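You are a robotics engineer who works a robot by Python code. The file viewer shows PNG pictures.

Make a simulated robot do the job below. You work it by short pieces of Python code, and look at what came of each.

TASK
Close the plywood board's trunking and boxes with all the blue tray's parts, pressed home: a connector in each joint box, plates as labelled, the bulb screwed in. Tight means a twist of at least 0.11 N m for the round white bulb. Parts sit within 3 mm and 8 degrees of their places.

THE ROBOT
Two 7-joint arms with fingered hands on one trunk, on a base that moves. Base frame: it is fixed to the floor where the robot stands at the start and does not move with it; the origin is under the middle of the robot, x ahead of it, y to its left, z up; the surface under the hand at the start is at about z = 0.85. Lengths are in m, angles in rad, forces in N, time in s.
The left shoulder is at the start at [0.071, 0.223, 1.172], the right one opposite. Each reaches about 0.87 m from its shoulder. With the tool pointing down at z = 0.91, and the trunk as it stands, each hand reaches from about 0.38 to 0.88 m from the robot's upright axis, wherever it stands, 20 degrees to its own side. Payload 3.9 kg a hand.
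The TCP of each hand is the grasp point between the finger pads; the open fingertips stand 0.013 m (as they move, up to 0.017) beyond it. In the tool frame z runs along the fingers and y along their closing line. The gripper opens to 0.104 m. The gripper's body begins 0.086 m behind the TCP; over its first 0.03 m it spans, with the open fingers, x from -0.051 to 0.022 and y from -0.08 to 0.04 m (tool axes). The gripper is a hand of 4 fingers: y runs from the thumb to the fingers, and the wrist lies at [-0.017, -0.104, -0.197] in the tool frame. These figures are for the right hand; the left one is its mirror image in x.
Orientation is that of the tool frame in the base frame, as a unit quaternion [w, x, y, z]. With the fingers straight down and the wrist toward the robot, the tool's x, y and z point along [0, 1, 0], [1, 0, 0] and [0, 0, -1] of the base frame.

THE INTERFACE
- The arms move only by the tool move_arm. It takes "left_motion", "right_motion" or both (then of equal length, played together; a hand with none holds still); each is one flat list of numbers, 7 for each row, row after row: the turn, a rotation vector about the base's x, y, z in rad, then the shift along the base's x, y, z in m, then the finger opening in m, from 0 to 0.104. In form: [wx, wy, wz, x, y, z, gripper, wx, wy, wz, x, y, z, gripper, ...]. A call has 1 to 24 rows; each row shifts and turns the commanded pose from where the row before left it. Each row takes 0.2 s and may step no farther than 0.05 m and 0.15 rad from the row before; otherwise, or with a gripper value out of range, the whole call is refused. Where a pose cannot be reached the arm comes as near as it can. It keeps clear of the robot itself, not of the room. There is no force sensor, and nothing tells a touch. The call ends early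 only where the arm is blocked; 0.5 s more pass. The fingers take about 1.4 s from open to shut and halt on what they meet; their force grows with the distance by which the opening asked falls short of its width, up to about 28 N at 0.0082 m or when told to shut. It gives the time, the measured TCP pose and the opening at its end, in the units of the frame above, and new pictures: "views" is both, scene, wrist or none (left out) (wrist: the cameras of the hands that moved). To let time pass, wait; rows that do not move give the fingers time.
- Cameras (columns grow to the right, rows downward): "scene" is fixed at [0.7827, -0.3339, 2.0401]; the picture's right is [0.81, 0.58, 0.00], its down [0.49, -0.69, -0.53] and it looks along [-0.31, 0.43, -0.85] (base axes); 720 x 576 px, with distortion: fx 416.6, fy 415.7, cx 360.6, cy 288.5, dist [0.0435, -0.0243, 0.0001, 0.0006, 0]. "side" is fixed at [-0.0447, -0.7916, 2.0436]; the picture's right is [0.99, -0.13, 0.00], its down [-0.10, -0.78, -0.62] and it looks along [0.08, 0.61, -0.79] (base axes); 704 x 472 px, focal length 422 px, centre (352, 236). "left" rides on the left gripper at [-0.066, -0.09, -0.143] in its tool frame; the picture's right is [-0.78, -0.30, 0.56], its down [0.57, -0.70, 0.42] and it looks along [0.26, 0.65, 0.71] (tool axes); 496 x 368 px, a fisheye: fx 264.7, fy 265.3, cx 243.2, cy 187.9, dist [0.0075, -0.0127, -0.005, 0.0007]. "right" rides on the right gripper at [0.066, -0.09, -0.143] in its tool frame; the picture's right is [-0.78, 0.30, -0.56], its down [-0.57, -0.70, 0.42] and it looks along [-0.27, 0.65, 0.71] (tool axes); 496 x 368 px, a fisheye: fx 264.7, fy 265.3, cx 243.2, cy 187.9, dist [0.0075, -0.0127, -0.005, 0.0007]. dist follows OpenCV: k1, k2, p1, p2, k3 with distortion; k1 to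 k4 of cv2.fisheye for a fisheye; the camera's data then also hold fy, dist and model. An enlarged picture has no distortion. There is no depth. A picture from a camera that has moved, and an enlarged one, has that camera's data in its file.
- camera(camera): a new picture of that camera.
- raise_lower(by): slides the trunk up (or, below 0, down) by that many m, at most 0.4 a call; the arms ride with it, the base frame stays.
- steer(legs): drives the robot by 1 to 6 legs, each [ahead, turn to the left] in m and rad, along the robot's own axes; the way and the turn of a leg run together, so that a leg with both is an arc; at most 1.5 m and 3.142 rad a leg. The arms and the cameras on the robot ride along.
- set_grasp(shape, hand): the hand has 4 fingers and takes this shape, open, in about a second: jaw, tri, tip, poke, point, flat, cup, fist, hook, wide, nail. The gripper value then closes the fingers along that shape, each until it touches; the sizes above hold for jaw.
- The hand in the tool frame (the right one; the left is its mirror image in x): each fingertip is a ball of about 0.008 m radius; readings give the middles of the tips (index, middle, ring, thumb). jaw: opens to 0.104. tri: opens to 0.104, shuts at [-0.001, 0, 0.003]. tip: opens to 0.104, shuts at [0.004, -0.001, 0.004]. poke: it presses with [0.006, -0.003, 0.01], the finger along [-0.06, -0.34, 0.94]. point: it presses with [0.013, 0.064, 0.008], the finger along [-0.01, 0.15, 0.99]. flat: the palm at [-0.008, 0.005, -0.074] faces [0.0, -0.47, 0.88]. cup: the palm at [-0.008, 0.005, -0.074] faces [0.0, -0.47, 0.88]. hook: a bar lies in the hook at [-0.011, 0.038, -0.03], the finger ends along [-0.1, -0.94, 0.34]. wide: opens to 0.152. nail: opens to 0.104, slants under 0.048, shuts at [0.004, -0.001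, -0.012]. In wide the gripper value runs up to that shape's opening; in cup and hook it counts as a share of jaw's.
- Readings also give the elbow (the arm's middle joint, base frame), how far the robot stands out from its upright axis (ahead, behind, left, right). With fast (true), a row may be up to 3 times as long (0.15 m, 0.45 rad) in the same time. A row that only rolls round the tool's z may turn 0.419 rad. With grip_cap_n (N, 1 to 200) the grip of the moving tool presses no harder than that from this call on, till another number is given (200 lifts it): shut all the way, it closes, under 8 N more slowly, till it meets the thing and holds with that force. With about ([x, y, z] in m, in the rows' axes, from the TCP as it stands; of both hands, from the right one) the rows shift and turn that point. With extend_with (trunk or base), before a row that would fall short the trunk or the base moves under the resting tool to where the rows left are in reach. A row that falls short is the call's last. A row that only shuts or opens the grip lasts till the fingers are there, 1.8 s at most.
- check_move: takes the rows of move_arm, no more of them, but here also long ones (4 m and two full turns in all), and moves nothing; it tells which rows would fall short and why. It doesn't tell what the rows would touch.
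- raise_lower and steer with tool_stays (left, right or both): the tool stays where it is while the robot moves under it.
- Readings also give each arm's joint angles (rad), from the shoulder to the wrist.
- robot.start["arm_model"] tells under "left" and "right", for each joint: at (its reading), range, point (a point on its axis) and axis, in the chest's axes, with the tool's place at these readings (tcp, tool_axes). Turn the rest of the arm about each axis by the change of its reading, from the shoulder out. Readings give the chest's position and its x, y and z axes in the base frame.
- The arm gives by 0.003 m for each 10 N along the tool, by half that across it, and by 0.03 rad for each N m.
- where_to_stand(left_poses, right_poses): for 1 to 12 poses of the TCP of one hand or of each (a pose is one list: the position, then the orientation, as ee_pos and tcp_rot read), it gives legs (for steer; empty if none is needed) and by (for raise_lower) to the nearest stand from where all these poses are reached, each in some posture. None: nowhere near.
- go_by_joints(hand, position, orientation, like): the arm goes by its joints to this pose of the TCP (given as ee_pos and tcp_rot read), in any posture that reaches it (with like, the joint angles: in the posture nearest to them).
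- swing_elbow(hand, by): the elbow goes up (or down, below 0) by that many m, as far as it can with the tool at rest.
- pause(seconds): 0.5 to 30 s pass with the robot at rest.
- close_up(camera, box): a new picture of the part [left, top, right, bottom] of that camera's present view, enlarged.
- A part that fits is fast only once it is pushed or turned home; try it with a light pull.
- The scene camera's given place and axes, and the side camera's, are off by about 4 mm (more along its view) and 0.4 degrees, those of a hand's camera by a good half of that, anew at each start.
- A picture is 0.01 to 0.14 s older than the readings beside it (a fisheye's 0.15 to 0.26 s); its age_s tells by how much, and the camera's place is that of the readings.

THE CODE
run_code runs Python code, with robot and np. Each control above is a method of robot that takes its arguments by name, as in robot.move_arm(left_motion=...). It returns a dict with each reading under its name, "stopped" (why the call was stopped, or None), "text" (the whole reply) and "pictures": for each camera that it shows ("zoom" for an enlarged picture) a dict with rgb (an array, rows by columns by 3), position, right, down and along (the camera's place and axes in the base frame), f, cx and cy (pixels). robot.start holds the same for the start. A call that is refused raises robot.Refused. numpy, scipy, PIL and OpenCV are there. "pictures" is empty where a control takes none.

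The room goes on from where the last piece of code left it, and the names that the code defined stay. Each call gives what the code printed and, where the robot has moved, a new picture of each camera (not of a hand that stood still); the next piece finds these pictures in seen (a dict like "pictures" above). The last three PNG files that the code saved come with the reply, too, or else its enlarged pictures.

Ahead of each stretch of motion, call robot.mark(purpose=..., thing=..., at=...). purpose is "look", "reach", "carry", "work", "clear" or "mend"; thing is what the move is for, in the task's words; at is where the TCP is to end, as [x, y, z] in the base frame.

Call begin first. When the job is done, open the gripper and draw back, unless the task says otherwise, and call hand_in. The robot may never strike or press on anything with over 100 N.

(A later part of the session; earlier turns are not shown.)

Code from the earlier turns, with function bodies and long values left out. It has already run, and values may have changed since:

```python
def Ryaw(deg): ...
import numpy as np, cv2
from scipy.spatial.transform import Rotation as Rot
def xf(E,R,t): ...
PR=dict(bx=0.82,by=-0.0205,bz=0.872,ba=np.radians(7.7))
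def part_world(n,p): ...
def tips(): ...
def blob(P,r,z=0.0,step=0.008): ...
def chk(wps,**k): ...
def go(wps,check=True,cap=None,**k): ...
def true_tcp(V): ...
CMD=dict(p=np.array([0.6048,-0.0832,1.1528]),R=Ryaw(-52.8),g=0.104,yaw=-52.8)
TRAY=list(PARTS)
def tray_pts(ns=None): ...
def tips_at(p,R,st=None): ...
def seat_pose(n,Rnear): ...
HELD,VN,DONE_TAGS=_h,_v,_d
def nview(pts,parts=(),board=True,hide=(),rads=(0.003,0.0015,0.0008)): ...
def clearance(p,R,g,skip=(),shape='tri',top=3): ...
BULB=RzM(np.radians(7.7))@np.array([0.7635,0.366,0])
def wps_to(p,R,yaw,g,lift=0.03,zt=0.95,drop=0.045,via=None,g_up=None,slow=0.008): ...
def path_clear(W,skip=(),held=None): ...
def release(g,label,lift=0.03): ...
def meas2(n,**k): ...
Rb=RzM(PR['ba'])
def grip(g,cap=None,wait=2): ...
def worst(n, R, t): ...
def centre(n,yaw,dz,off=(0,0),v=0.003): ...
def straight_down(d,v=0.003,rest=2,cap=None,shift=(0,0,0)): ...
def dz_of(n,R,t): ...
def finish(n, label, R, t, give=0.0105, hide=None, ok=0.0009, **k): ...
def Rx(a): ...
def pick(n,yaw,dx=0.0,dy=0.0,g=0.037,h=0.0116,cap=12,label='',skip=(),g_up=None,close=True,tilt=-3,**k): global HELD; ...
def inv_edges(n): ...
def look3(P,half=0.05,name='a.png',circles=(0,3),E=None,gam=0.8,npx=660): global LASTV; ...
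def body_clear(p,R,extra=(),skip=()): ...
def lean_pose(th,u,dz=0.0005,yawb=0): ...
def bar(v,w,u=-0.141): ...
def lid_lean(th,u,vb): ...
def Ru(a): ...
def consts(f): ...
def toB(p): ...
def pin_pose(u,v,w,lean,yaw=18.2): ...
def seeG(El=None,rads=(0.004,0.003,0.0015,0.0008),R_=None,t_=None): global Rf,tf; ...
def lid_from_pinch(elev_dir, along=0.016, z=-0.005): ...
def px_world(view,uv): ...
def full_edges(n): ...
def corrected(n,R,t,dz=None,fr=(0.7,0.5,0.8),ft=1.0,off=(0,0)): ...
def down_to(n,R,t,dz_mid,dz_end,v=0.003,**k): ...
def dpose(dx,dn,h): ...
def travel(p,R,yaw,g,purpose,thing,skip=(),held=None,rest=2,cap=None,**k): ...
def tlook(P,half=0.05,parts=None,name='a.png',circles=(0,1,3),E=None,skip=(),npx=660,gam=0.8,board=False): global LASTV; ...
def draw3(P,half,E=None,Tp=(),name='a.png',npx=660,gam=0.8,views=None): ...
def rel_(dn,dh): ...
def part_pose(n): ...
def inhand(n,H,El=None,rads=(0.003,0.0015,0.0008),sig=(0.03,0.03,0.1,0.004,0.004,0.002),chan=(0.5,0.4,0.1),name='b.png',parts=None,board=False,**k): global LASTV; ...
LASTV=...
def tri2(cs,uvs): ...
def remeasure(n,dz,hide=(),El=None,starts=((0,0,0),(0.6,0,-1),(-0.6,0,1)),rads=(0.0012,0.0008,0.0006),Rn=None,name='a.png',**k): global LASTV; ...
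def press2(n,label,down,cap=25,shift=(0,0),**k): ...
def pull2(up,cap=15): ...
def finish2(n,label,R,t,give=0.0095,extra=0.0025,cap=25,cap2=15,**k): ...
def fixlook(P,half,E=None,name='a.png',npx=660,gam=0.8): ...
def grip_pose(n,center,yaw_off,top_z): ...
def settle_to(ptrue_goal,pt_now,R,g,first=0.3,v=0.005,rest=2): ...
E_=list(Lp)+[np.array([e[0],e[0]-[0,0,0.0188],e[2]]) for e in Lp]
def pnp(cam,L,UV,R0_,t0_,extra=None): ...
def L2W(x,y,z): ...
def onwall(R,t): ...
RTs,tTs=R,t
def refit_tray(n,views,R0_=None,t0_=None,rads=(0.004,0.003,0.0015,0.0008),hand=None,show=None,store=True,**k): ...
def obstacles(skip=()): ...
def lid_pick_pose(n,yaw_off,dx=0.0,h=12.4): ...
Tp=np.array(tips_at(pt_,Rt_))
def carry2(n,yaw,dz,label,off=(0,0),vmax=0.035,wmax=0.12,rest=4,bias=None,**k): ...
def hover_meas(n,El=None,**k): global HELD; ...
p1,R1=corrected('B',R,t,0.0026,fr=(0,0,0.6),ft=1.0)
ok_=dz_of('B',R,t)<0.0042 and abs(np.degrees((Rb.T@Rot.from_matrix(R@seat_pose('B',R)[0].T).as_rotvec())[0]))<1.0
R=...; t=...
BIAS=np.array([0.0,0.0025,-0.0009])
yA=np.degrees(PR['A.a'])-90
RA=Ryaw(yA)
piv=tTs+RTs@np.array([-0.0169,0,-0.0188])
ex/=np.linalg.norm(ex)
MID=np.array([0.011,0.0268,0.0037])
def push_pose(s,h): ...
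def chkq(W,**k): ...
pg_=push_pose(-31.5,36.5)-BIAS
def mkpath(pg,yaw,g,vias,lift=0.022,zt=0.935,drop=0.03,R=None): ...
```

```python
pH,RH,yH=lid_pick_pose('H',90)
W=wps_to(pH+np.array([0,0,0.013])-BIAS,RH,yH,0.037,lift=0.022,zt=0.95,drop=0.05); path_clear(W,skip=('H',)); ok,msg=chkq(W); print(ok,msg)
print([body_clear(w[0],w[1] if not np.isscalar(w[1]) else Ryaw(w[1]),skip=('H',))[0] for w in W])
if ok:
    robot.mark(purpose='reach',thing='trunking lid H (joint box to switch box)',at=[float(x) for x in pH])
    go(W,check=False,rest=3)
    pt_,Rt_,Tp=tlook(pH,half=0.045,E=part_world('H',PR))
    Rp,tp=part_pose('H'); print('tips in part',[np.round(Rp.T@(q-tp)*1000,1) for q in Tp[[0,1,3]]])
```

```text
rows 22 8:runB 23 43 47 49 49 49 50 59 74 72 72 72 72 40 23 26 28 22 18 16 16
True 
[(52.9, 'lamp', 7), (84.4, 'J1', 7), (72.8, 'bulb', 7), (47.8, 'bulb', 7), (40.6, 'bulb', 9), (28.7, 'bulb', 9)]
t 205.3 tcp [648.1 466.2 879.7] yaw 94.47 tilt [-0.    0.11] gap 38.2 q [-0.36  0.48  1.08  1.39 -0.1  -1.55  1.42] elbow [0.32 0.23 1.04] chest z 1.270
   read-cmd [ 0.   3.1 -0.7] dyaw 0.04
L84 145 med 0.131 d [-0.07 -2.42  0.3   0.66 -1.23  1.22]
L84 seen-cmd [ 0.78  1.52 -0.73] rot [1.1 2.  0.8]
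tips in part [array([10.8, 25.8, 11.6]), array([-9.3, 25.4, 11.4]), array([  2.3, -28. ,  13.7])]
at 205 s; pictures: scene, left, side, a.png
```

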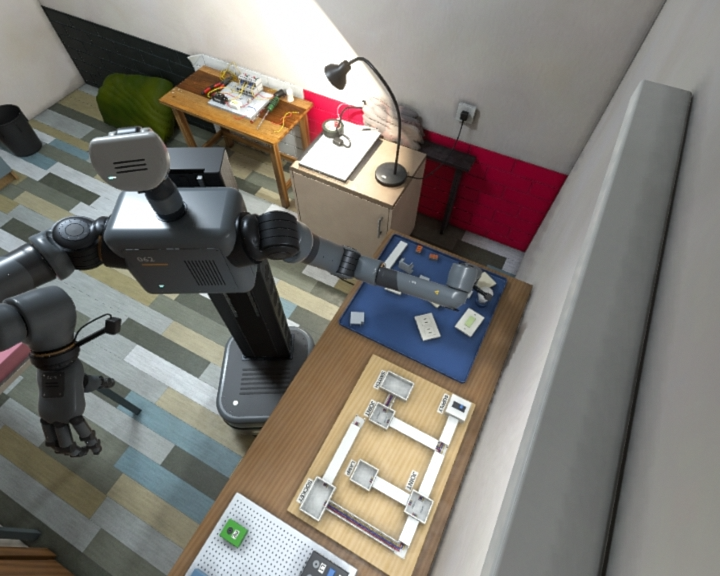

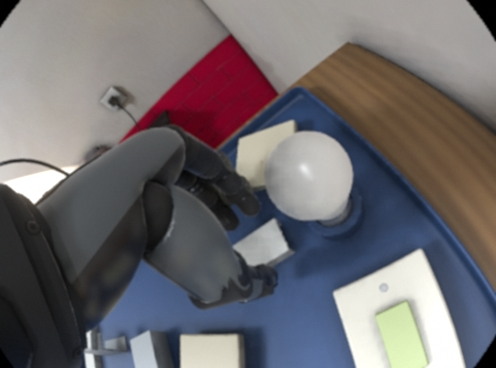

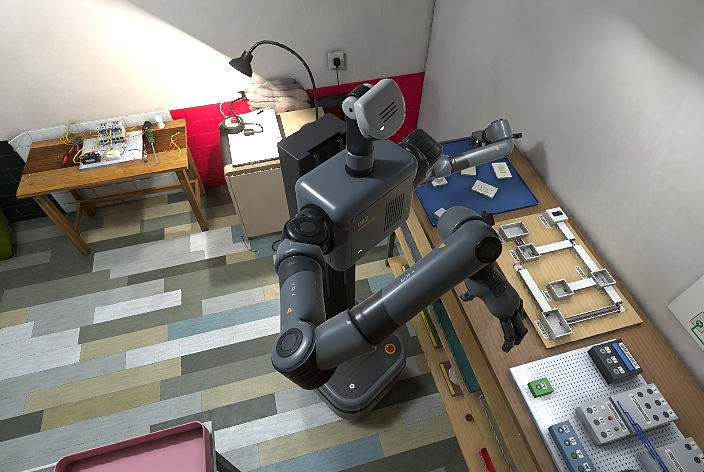

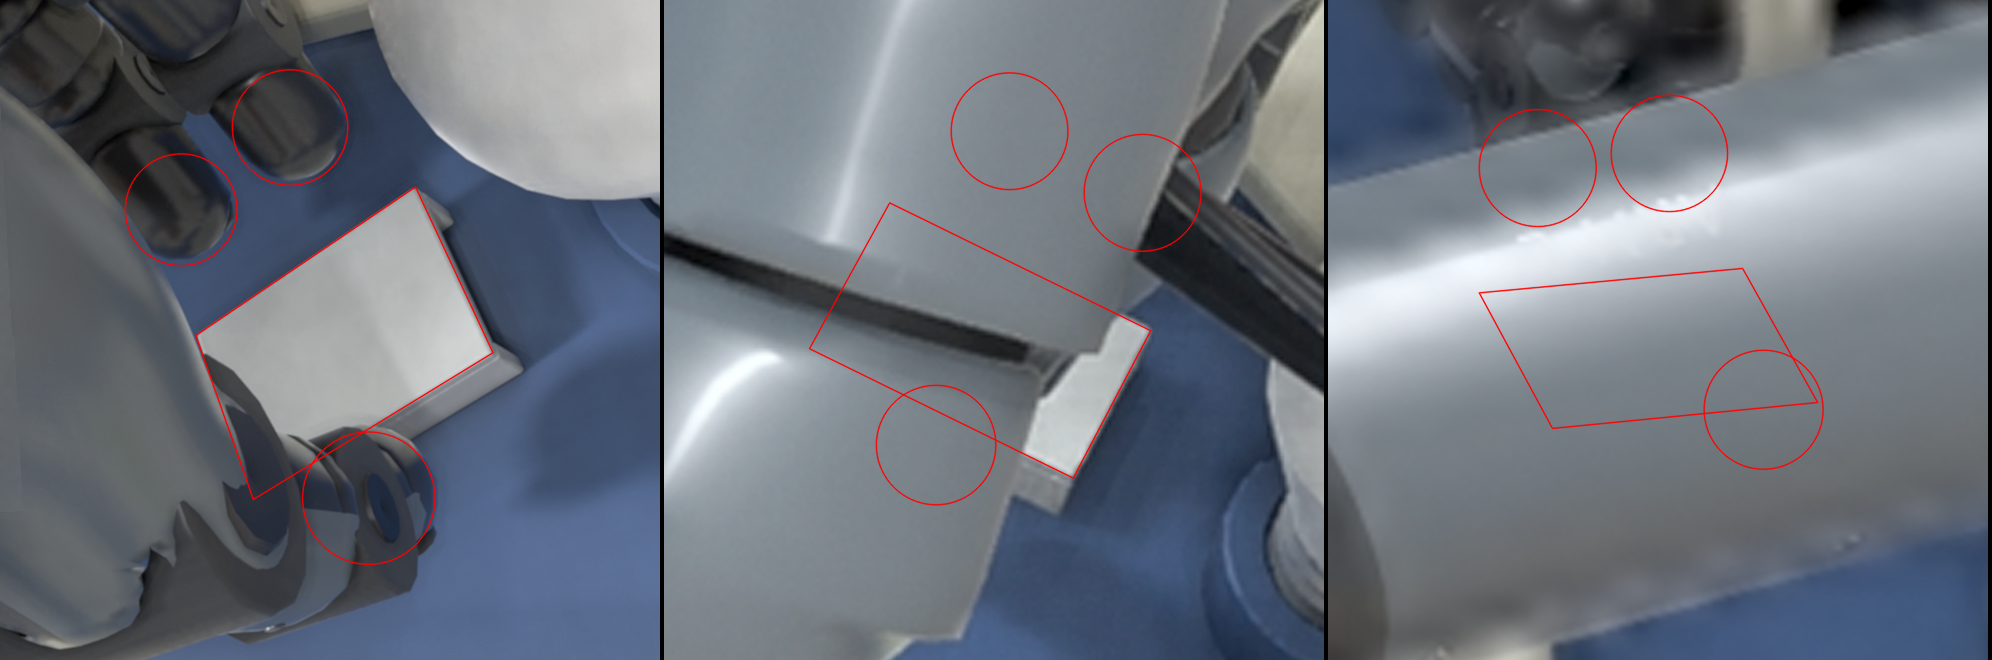

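```python
Pb=np.array([BULB[0],BULB[1],PR['tz']+0.04])
VBULB=nview(np.concatenate([blob(Pb,0.05),tray_pts(['H','jl1','jl2','swP','capP'])]),parts=['H','jl1','jl2','swP','capP'],board=False)
pH[2]=PR['tz']+0.0114
settle_to(pH,pt_,RH,0.037,first=0.3,rest=2)
HELD=(RH.T@Rp,RH.T@(tp-(pH+np.array([0,0,0.0014])))); print(HELD[1]*1000)
grip(0.0,cap=9,wait=2)
TRAY.remove('H')
robot.mark(purpose='carry',thing='trunking lid H (joint box to switch box)',at=[float(x) for x in CMD['p']+np.array([0,0,0.022])])
go([(CMD['p']+np.array([0,0,0.008]),CMD['R'],0.0,0.004,yH),(CMD['p']+np.array([0,0,0.018]),CMD['R'],0.0,0.008,yH)],rest=3,blend=False)
tips()
H2,R,t=inhand('H',HELD,occ=False,rads=(0.003,0.0015,0.0008),sig=(0.02,0.02,0.1,0.003,0.003,0.001))
pt_,Rt_=true_tcp(LASTV[0]); Tp=np.array(tips_at(pt_,Rt_)); print('tips in part',[np.round(R.T@(q-t)*1000,1) for q in Tp[[0,1,3]]])
```

```text
L85 135 med 0.104 d [-0.04 -0.98  0.42  0.64 -1.29  1.29]
L85 seen-cmd [ 0.77  1.62 -0.73] rot [0.3 1.  0.1]
t 206.4 tcp [648.  467.  866.2] yaw 94.36 tilt [0.11 0.  ] gap 38.1 q [-0.36  0.47  1.07  1.36 -0.11 -1.52  1.43] elbow [0.32 0.23 1.04] chest z 1.270
   read-cmd [ 0.7  3.  -0. ] dyaw -0.08
[ 1.2 -0.7  2.8]
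t 207.5 tcp [647.8 466.9 866.4] yaw 94.47 tilt [-0.    0.11] gap 24.8 q [-0.36  0.47  1.07  1.36 -0.11 -1.52  1.43] elbow [0.32 0.23 1.04] chest z 1.270
tips [[-8.9, 20.4, 4.3], [10.3, 18.0, 4.3], [29.3, -7.4, -54.7], [0.6, -21.8, 2.5]]
t 209.1 tcp [645.9 465.8 884.4] yaw 94.47 tilt [-0.    0.11] gap 23.6 q [-0.36  0.47  1.09  1.4  -0.1  -1.56  1.41] elbow [0.32 0.23 1.04] chest z 1.270
   read-cmd [-1.4  1.8  0.2] dyaw 0.04
tips [[-8.1, 18.7, 4.0], [10.3, 18.0, 4.3], [30.2, -5.0, -63.8], [-0.5, -21.4, 2.6]]
L86 136 med 0.150 d [ 0.26 -2.68  0.47 -0.65 -1.51  1.58]
L86 seen-cmd [-0.23  2.27 -0.14] rot [1.4 2.2 0.7]
 fit H [('left', [17, 2, 0, 6], 0.09), ('scene', [17, 1, 0, 5], 0.1), ('side', [0, 1, 0, 0], 0.13)] moved deg [-0.16 -0.27  1.35] mm [ 0.86 -0.14  0.21] sd [0.65 0.9  0.46] [0.14 0.3  0.49]
  in hand [ 0.36 -0.9   2.59] change mm [-0.84 -0.2  -0.21] deg [ 0.19 -0.25 -1.35]
tips in part [array([ 8.9, 19.4, -1.4]), array([-9.5, 19.1, -1.6]), array([  0.4, -20.5,  -0.1])]
at 209 s; pictures: scene, left, side, b.png
```

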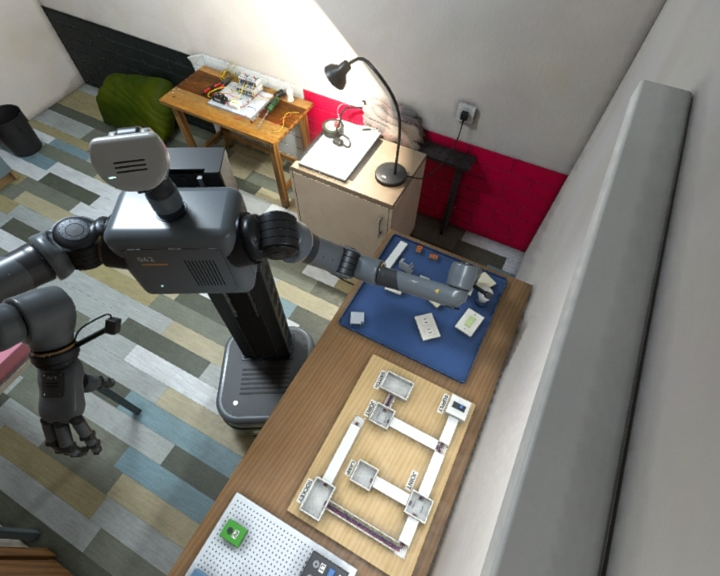

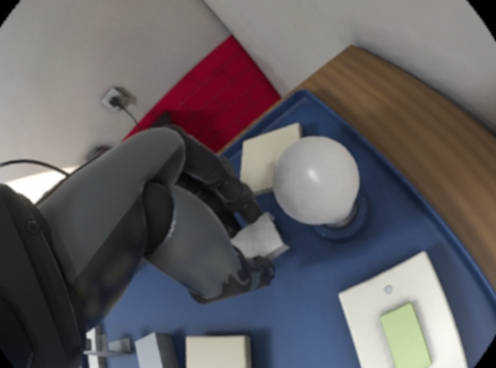

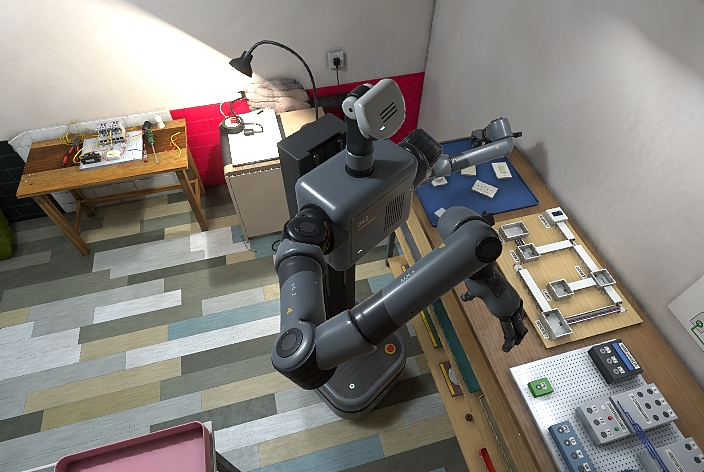

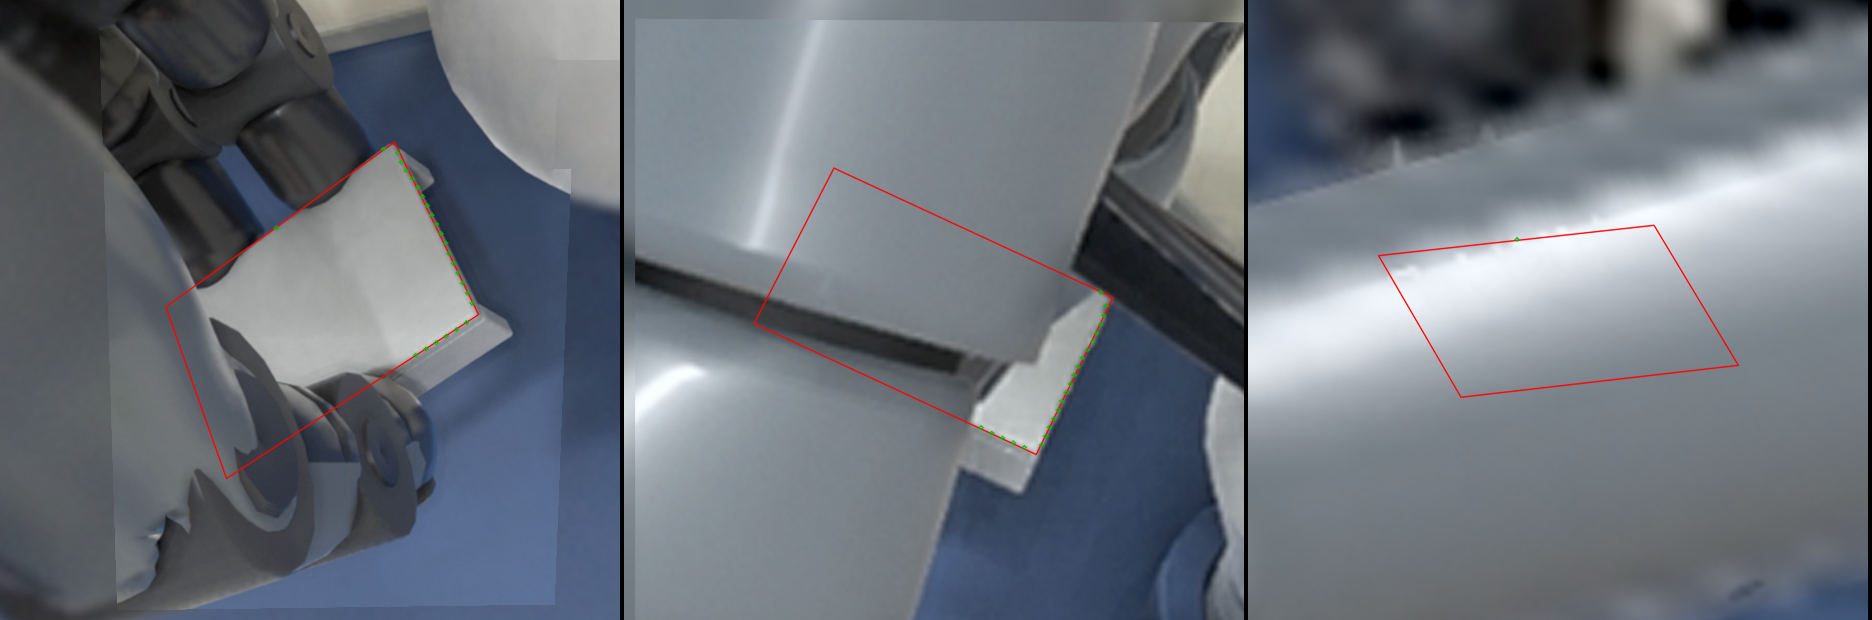

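```python
HELD=H2
carry2('H',7.7,0.0245,'trunking lid H (joint box to switch box)',lift=0.025,zt=0.935,drop=0.02)
R,t=hover_meas('H',sig=(0.02,0.02,0.1,0.003,0.003,0.002))
```

```text
rows 18 23 19 21 37 57 56 55 55 56 57 46 33 32 29 18 8:J1 5:J1 5:J1
t 213.8 tcp [646.5   2.5 906.9] yaw 6.65 tilt [ 0.33 -0.14] gap 23.6 q [-0.44  0.29  0.24  2.22 -0.11 -1.43  0.88] elbow [0.26 0.19 1.01] chest z 1.270
   read-cmd [-0.9  2.1 -0.6] dyaw 0.30
tips [[-8.1, 18.7, 4.0], [10.3, 18.0, 4.3], [30.2, -5.0, -63.8], [-0.5, -21.4, 2.6]]
L87 519 med 0.042 d [-2.9  -4.17 -4.11 -1.15  2.08  0.37]
L87 seen-cmd [-1.1   2.06 -0.5 ] rot [ 1.2 -1.1  6.3]
 fit H [('left', [17, 2, 0, 7], 0.03), ('scene', [16, 1, 0, 7], 0.05), ('side', [17, 2, 0, 7], 0.11)] moved deg [-0.15  0.47  1.22] mm [ 0.02 -0.34  0.1 ] sd [0.89 0.56 0.4 ] [0.15 0.1  0.31]
  in hand [ 0.02 -0.93  2.48] change mm [-0.34 -0.02 -0.11] deg [ 0.49 -0.09 -1.22]
  H off seat (u,v,w) mm [-1.18 -0.63 25.  ] rot (u,v,w) deg [-0.02  0.41  1.59]
  bottom corner errors u -1.81..-0.69 v -1.03..-0.25 w 24.9..25.1
at 214 s; pictures: scene, left, side, a.png
```

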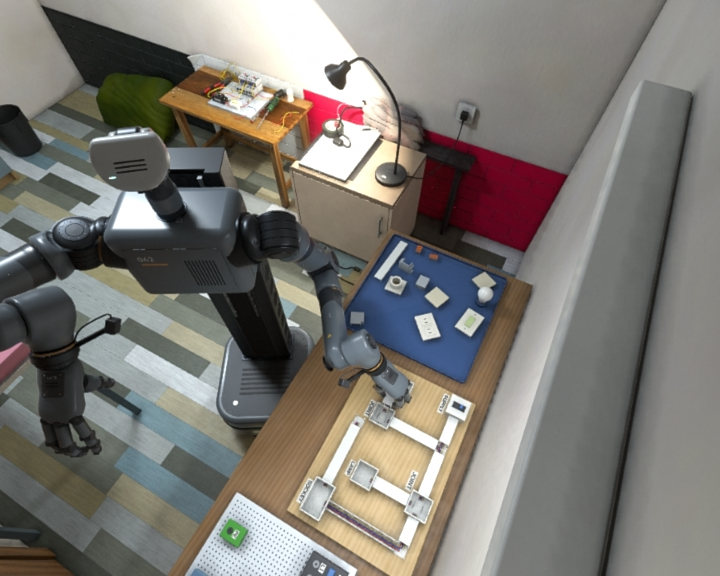

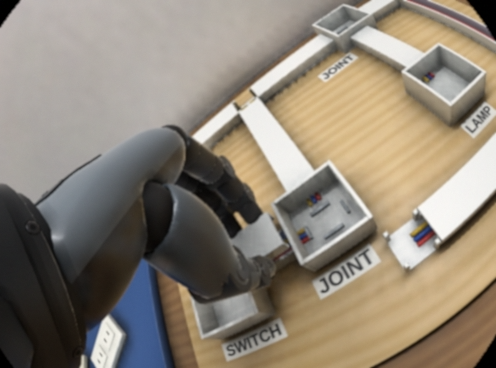

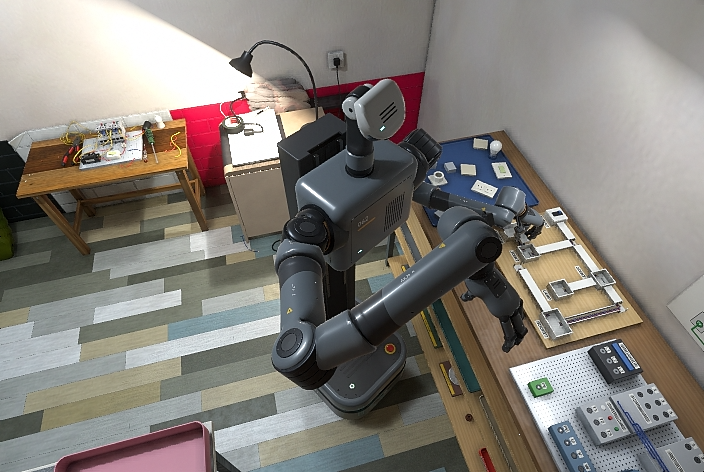

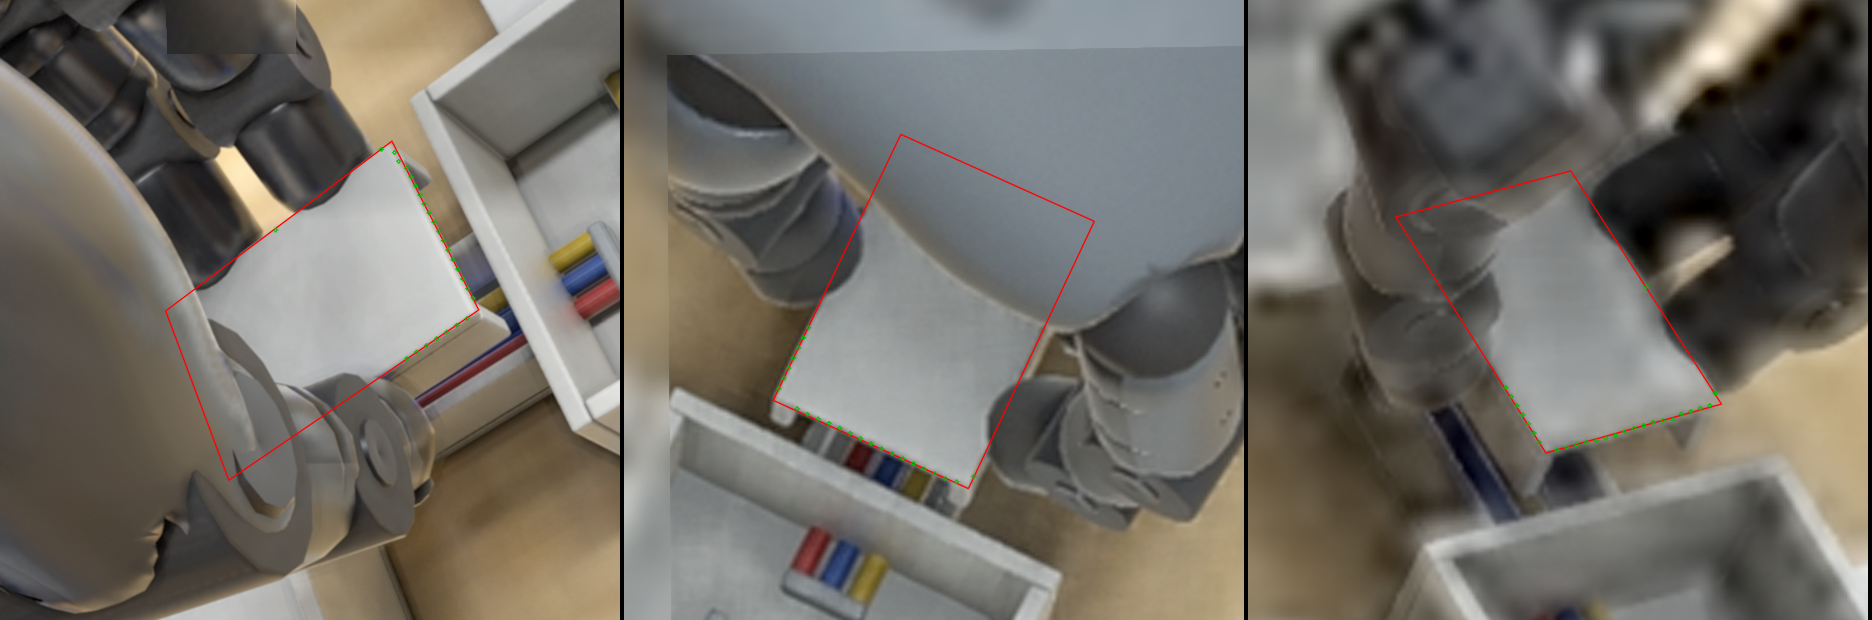

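```python
p1,R1=corrected('H',R,t,0.0218,fr=(0,0.5,0.9))
go([(p1,R1,0.0,0.003,CMD['yaw'])],rest=4,blend=False)
R,t=hover_meas('H',sig=(0.01,0.02,0.1,0.003,0.003,0.002))
e_=Rb.T@(t-seat_pose('H',R)[1])
if worst('H',R,t)<0.75:
    p1,R1=corrected('H',R,t,0.0115,fr=(0,0,0.5),off=(0,-0.0002))
    pm=p1.copy(); pm[2]=CMD['p'][2]-0.0005
    go([(pm,R1,0.0,0.003,CMD['yaw']),(p1,R1,0.0,0.003,CMD['yaw'])],rest=3,blend=False)
    R,t=hover_meas('H',sig=(0.02,0.02,0.1,0.003,0.003,0.003))
```

```text
t 215.1 tcp [647.4   3.7 903.7] yaw 5.27 tilt [ 0.41 -0.06] gap 23.6 q [-0.44  0.3   0.24  2.21 -0.09 -1.4   0.86] elbow [0.26 0.2  1.01] chest z 1.270
   read-cmd [-1.   2.6 -0.6] dyaw 0.35
L88 520 med 0.045 d [-7.54 -3.78 -3.93 -0.86  2.36  1.32]
L88 seen-cmd [-0.72  2.3  -1.46] rot [2.1 2.8 8.6]
 fit H [('left', [16, 2, 0, 7], 0.03), ('scene', [17, 1, 0, 7], 0.09), ('side', [17, 2, 0, 7], 0.16)] moved deg [ 0.1   0.1  -0.12] mm [ 0.06  0.01 -0.08] sd [0.53 0.52 0.38] [0.15 0.09 0.25]
  in hand [ 0.03 -0.87  2.57] change mm [0.01 0.06 0.08] deg [0.09 0.11 0.12]
  H off seat (u,v,w) mm [ 0.4   0.18 20.77] rot (u,v,w) deg [0.17 0.51 0.17]
  bottom corner errors u 0.25..0.37 v 0.16..0.25 w 20.6..20.9
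  bottom corner errors u 0.25..0.37 v 0.16..0.25 w 20.6..20.9
t 216.6 tcp [648.    3.2 894. ] yaw 4.94 tilt [ 0.33 -0.15] gap 22.9 q [-0.45  0.29  0.24  2.18 -0.1  -1.37  0.86] elbow [0.26 0.2  1.01] chest z 1.270
   read-cmd [-0.   2.5 -1.1] dyaw 0.11
L89 518 med 0.049 d [-3.5  -0.31  1.4  -0.99  1.61  1.78]
L89 seen-cmd [ 0.14  2.19 -1.39] rot [1.9 3.1 1.1]
 fit H [('left', [17, 1, 0, 8], 0.03), ('scene', [17, 0, 0, 8], 0.05), ('side', [17, 1, 0, 8], 0.1)] moved deg [-0.26  1.14 -0.99] mm [0.43 0.65 0.16] sd [0.9  0.66 0.36] [0.14 0.11 0.29]
  in hand [ 0.64 -0.38  2.42] change mm [ 0.61  0.48 -0.15] deg [ 1.15 -0.17  1.  ]
  H off seat (u,v,w) mm [ 1.36  0.17 11.73] rot (u,v,w) deg [ 0.06  1.68 -1.34]
  bottom corner errors u 0.58..1.54 v -0.14..0.51 w 11.3..12.2
at 217 s; pictures: scene, left, side, a.png
```

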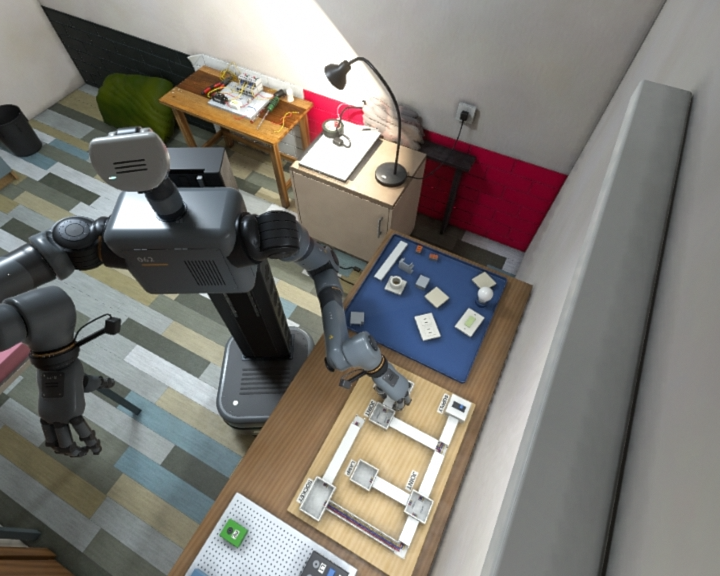

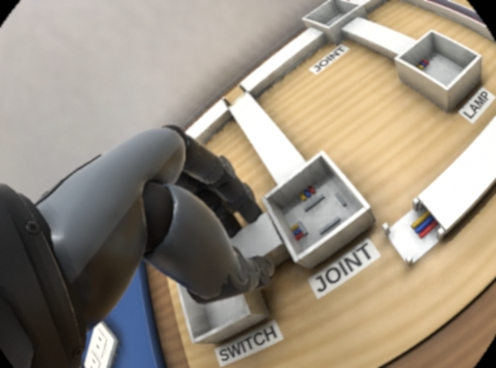

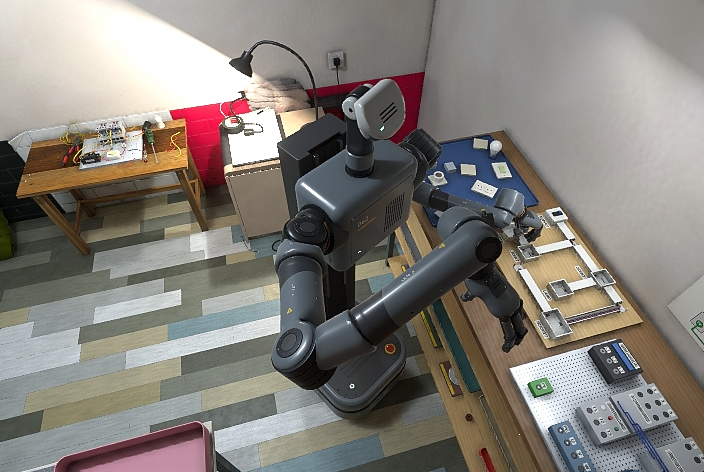

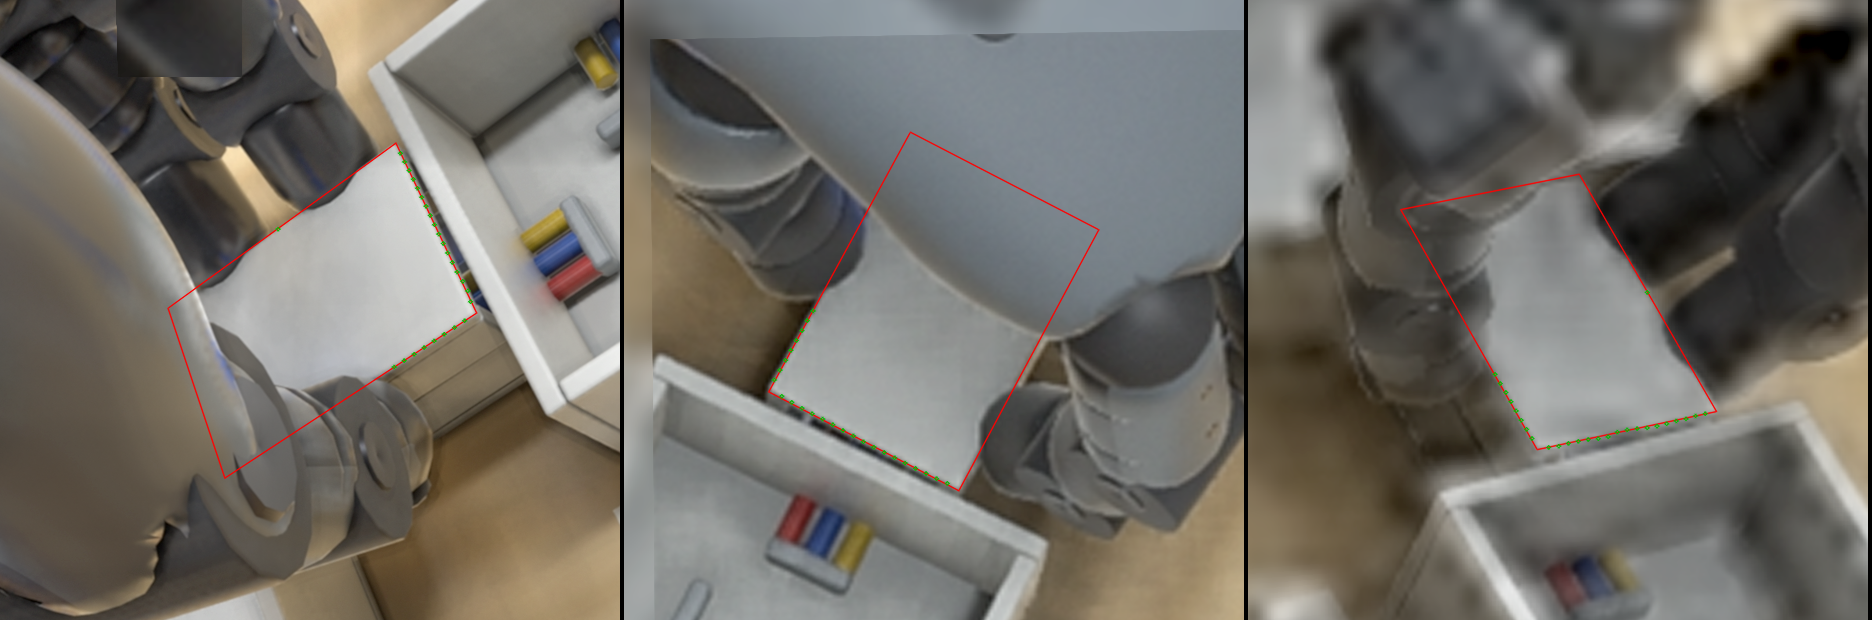

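```python
p1,R1=corrected('H',R,t,0.0110,fr=(0,0.3,0.6),ft=0.8,off=(0,-0.0002))
p2=p1-np.array([0,0,0.0084])
go([(p1,R1,0.0,0.0015,CMD['yaw']),(p1,R1,0.0,0.0015,CMD['yaw']),(p2,R1,0.0,0.003,CMD['yaw'])],rest=3,blend=False)
SG=(0.02,0.02,0.05,0.003,0.003,0.003)
R,t=remeasure('H',0.0026,starts=((0,0,0),(0,0,3),(0,0,5.5)),name='c.png',sig=SG)
if dz_of('H',R,t)<0.004: R,t=finish2('H','trunking lid H',R,t,give=0.0095,extra=0.003,sig=SG)
```

```text
t 218.1 tcp [646.9   3.4 884.1] yaw 5.91 tilt [ 0.21 -0.96] gap 22.2 q [-0.46  0.27  0.22  2.17 -0.14 -1.34  0.88] elbow [0.25 0.2  1.01] chest z 1.270
   read-cmd [-0.1  3.2 -1.8] dyaw 0.27
L90 512 med 0.048 d [-2.35 -1.16 -4.63 -1.04  2.    1.67]
L90 seen-cmd [-0.22  2.38 -1.46] rot [-1.5 -0.2  5.1]
 fit H [('left', [0, 1, 0, 6], 0.02), ('scene', [0, 0, 0, 6], 0.03), ('side', [0, 1, 0, 4], 0.03)] moved deg [-0.23  0.4   0.92] mm [-0.37 -0.06 -0.17] sd [1.07 0.9  1.29] [0.57 2.97 0.4 ]
  H off seat (u,v,w) mm [-0.37 -0.01  2.43] rot (u,v,w) deg [-0.17  0.42  0.92]
 fit H [('left', [0, 0, 0, 0], None), ('scene', [0, 0, 0, 7], 0.01), ('side', [0, 0, 0, 0], None)] moved deg [0.  0.  0.2] mm [ 0.07  0.01 -0.01] sd [1.15 1.15 2.  ] [0.7  2.97 2.99]
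  H off seat (u,v,w) mm [0.07 0.   5.59] rot (u,v,w) deg [ 0.  -0.   0.2]
 fit H [('left', [15, 0, 0, 0], 0.01), ('scene', [1, 1, 0, 6], 0.05), ('side', [0, 0, 0, 0], None)] moved deg [ 0.01 -0.06 -0.06] mm [ 0.23  0.71 -0.15] sd [1.14 1.12 0.59] [0.43 0.84 2.83]
  H off seat (u,v,w) mm [0.32 0.67 7.95] rot (u,v,w) deg [ 0.   -0.06 -0.06]
  points [18, 7, 23] take 2
  bottom corner errors u 0.27..0.33 v 0.82..0.85 w 7.4..7.5
at 218 s; pictures: scene, left, side, c.png
```

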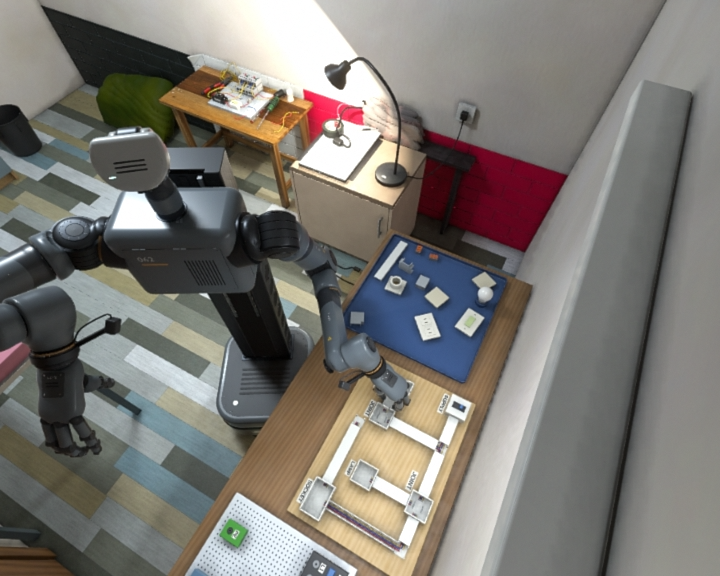

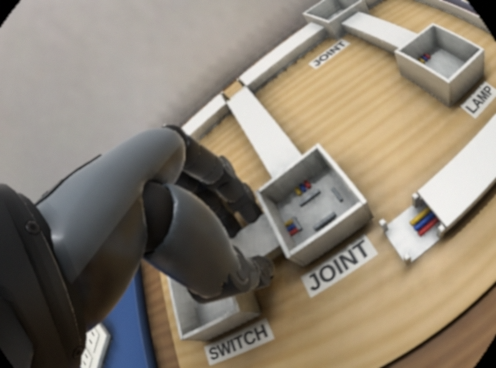

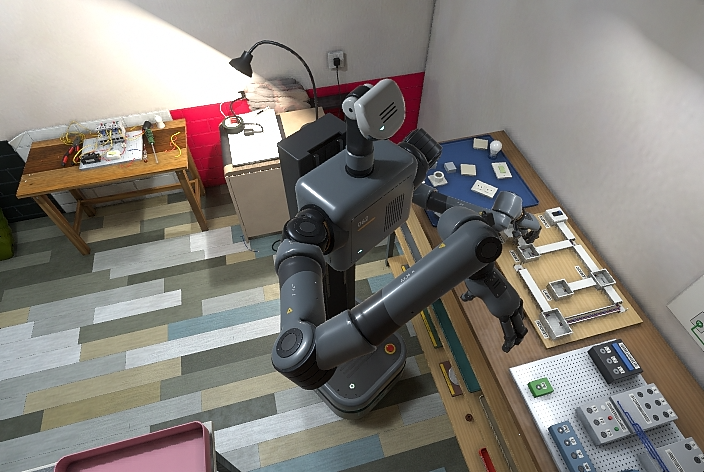

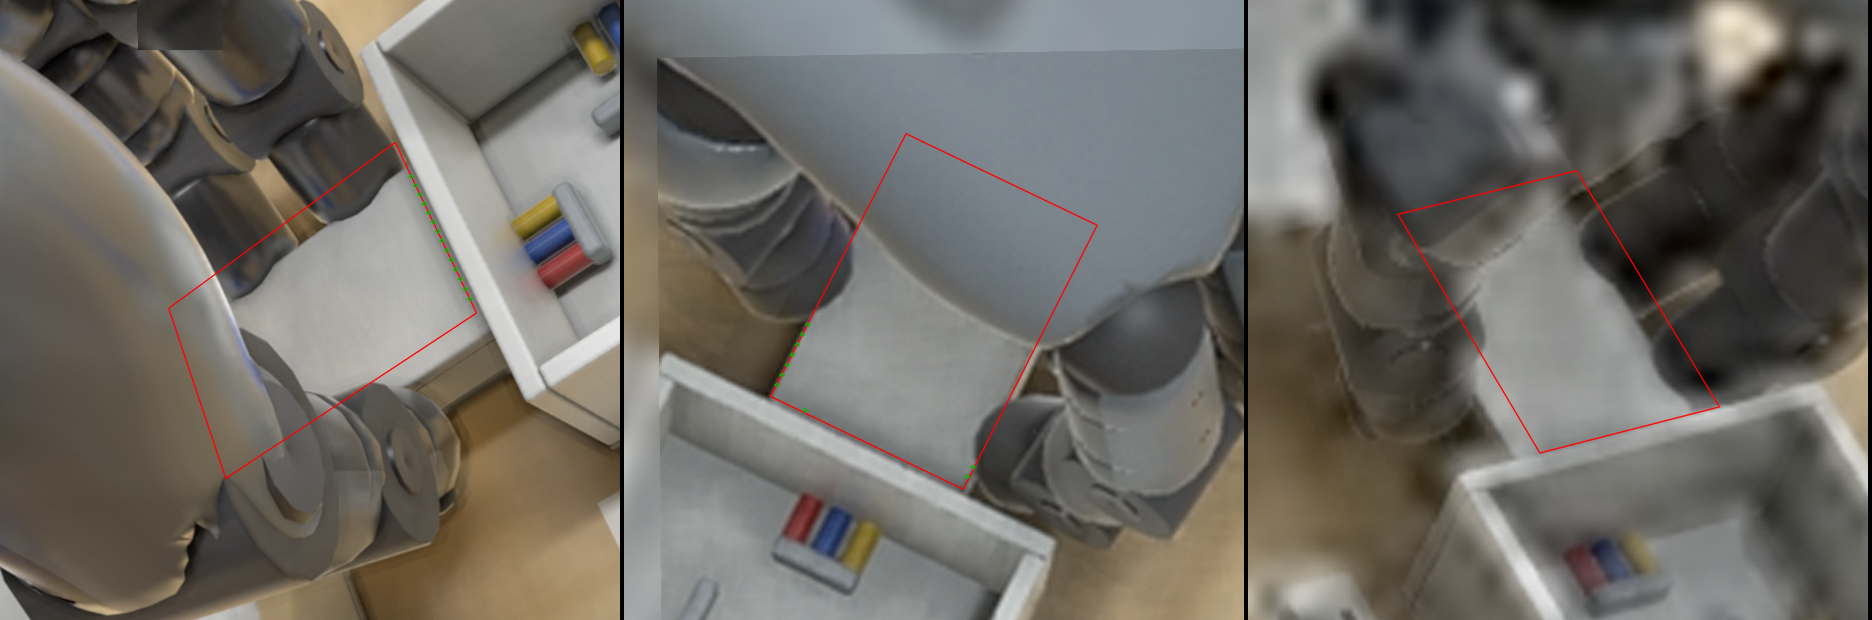

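```python
Rs,ts=seat_pose('H',R)
press2('H','trunking lid H',0.0024+0.0095)
SG=(0.005,0.02,0.02,0.003,0.0003,0.003)
R,t=remeasure('H',0.0005,starts=((0,0,0),(0,0,1.3)),name='b.png',sig=SG,Rn=Rs)
if dz_of('H',R,t)<0.001:
    pull2(0.0095+0.003); R,t=remeasure('H',0.0005,starts=((0,0,0),(0,0,2.3)),name='b.png',sig=SG,Rn=Rs)
```

```text
t 219.6 tcp [647.1   3.6 880.2] yaw 6.00 tilt [ 0.31 -1.36] gap 21.0 q [-0.46  0.26  0.22  2.15 -0.15 -1.32  0.89] elbow [0.25 0.2  1.01] chest z 1.271
   give 6.2
L91 512 med 0.050 d [ 5.51 -5.75 -7.36 -5.74 -1.63 -4.11]
L91 seen-cmd [-0.14  2.39  6.82] rot [-1.5 -9.7  4.5]
 fit H [('left', [0, 0, 0, 5], 0.02), ('scene', [0, 0, 0, 5], 0.01), ('side', [0, 0, 0, 3], 0.1)] moved deg [-0.    0.01  0.01] mm [0.02 0.   0.27] sd [0.29 1.14 1.03] [0.3  0.3  0.39]
  H off seat (u,v,w) mm [ 0.02 -0.    0.77] rot (u,v,w) deg [0.   0.01 0.01]
 fit H [('left', [0, 1, 0, 5], 0.02), ('scene', [0, 0, 0, 5], 0.01), ('side', [0, 1, 0, 4], 0.09)] moved deg [-0.02  0.35  0.31] mm [-0.05 -0.   -1.11] sd [0.28 0.82 0.89] [0.27 0.3  0.32]
  H off seat (u,v,w) mm [-0.05  0.01  0.69] rot (u,v,w) deg [0.03 0.35 0.31]
  points [13, 16] take 1
  bottom corner errors u -0.20..-0.01 v -0.05..0.08 w 0.6..0.8
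t 220.9 tcp [647.1   3.  882.7] yaw 5.84 tilt [ 0.29 -0.88] gap 19.8 q [-0.46  0.27  0.22  2.17 -0.14 -1.34  0.88] elbow [0.25 0.19 1.01] chest z 1.270
   give -3.8
L92 513 med 0.047 d [-3.49 -1.18 -3.52 -0.15  2.72  2.57]
L92 seen-cmd [-0.37  2.33 -2.89] rot [-0.6  1.   5. ]
 fit H [('left', [0, 1, 0, 5], 0.03), ('scene', [0, 0, 0, 5], 0.01), ('side', [0, 0, 0, 3], 0.13)] moved deg [-0.02  0.33  0.3 ] mm [-0.04 -0.    0.24] sd [0.28 0.82 0.92] [0.28 0.3  0.33]
  H off seat (u,v,w) mm [-0.04  0.01  0.74] rot (u,v,w) deg [0.03 0.33 0.3 ]
 fit H [('left', [0, 1, 0, 5], 0.03), ('scene', [0, 0, 0, 5], 0.01), ('side', [0, 1, 0, 4], 0.1)] moved deg [-0.01  0.33  0.34] mm [-0.06 -0.   -2.04] sd [0.28 0.81 0.91] [0.27 0.3  0.32]
  H off seat (u,v,w) mm [-0.06  0.01  0.76] rot (u,v,w) deg [0.03 0.33 0.34]
  points [14, 16] take 1
  bottom corner errors u -0.30..-0.00 v -0.09..0.12 w 0.6..0.9
at 221 s; pictures: scene, side, b.png
```

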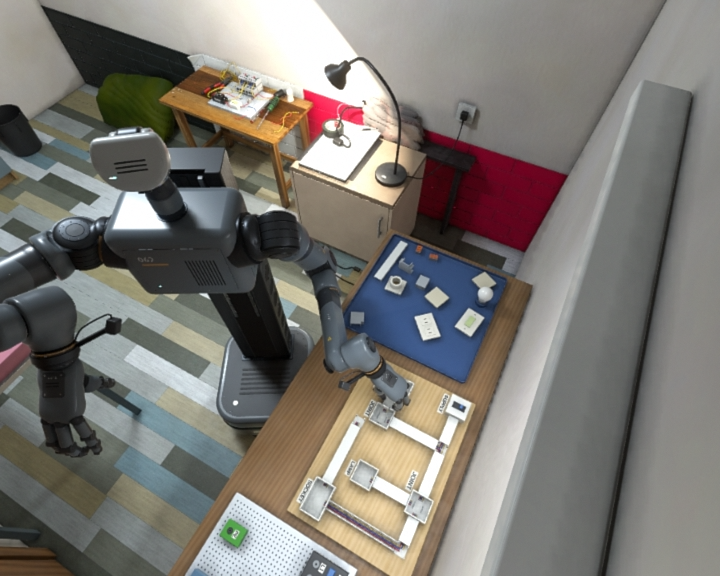

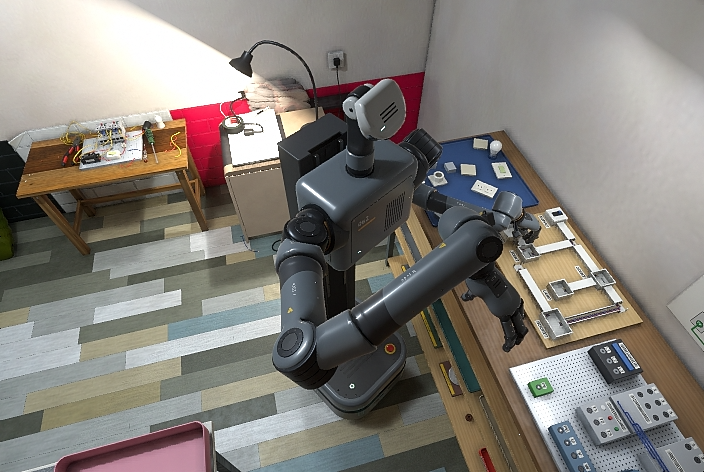

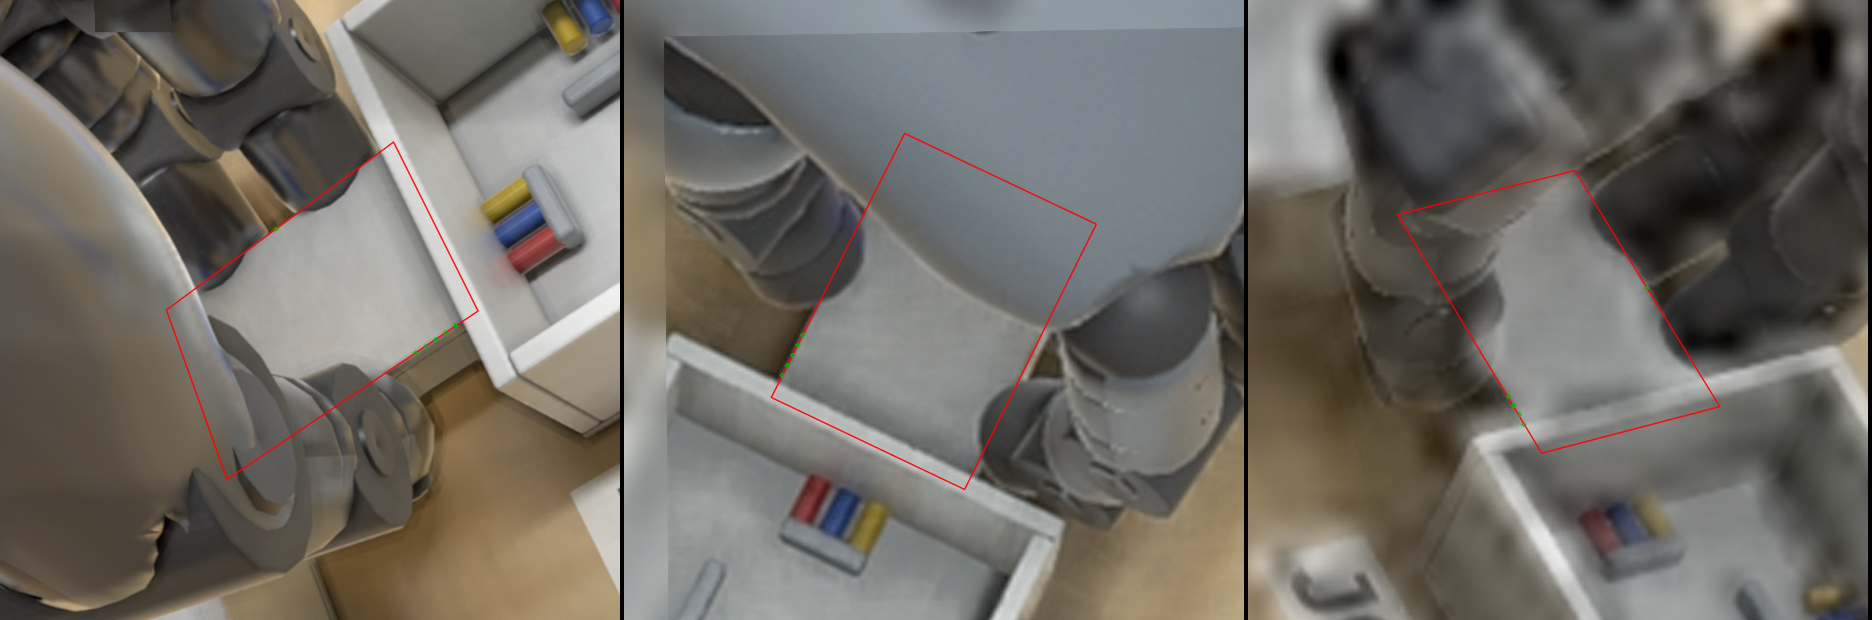

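```python
DONE_TAGS.append('H')
pA,RA,yA=lid_pick_pose('A',-90,dx=-12); print(yA,clearance(pA,RA,0.037,skip=('A','teeStand')))
pg_=push_pose(-31.5,36.5)-BIAS
for vias in [[(560,200,5)],[(600,200,-40),(500,380,-40)],[(600,200,-60),(480,400,-60)],[(620,200,50),(520,400,60)]]:
    print(vias,chkq(mkpath(pg_,yA,0.037,vias,lift=0.03)))
def try_tail(W,tail):
    return chkq(W+tail)
for yy_ in (-20,-40,-60,-90):
    print(yy_,chkq(mkpath(pg_,yy_,0.037,[(580,200,yy_/2)],lift=0.03)))
```

```text
3.111153540292179 [(1.0, 'rim'), (23.1, 'lampP'), (33.9, 'holder')]
[(560, 200, 5)] (False, "left hand would fall short: row 10, 11, 12, 13, 14 (row 10: the arm would meet the robot's body; short by 0.041 m and 0.0 rad; another posture of the arm reaches the last pose; with extend_with the robot looks for a place from whi")
[(600, 200, -40), (500, 380, -40)] (False, "left hand would fall short: row 16, 17, 18, 19 (row 16: the arm would meet the robot's body; short by 0.005 m and 0.035 rad; another posture of the arm reaches the last pose; with extend_with the robot looks for a place from which")
[(600, 200, -60), (480, 400, -60)] (False, "left hand would fall short: row 11, 12, 13, 14 (row 11: the arm would meet the robot's body; short by 0.008 m and 0.122 rad; another posture of the arm reaches the last pose; with extend_with the robot looks for a place from which")
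[(620, 200, 50), (520, 400, 60)] (False, "left hand would fall short: row 16, 17, 18, 19, 20, 21 (row 16: the arm would meet the robot's body; short by 0.01 m and 0.087 rad; another posture of the arm reaches the last pose; with extend_with the robot looks for a place fro")
-20 (False, "left hand would fall short: row 11, 12, 13, 14 (row 11: the arm would meet the robot's body; short by 0.036 m and 0.017 rad; another posture of the arm reaches the last pose; with extend_with the robot looks for a place from which")
-40 (True, '')
-60 (True, '')
-90 (True, '')
at 221 s; pictures: scene, side
```

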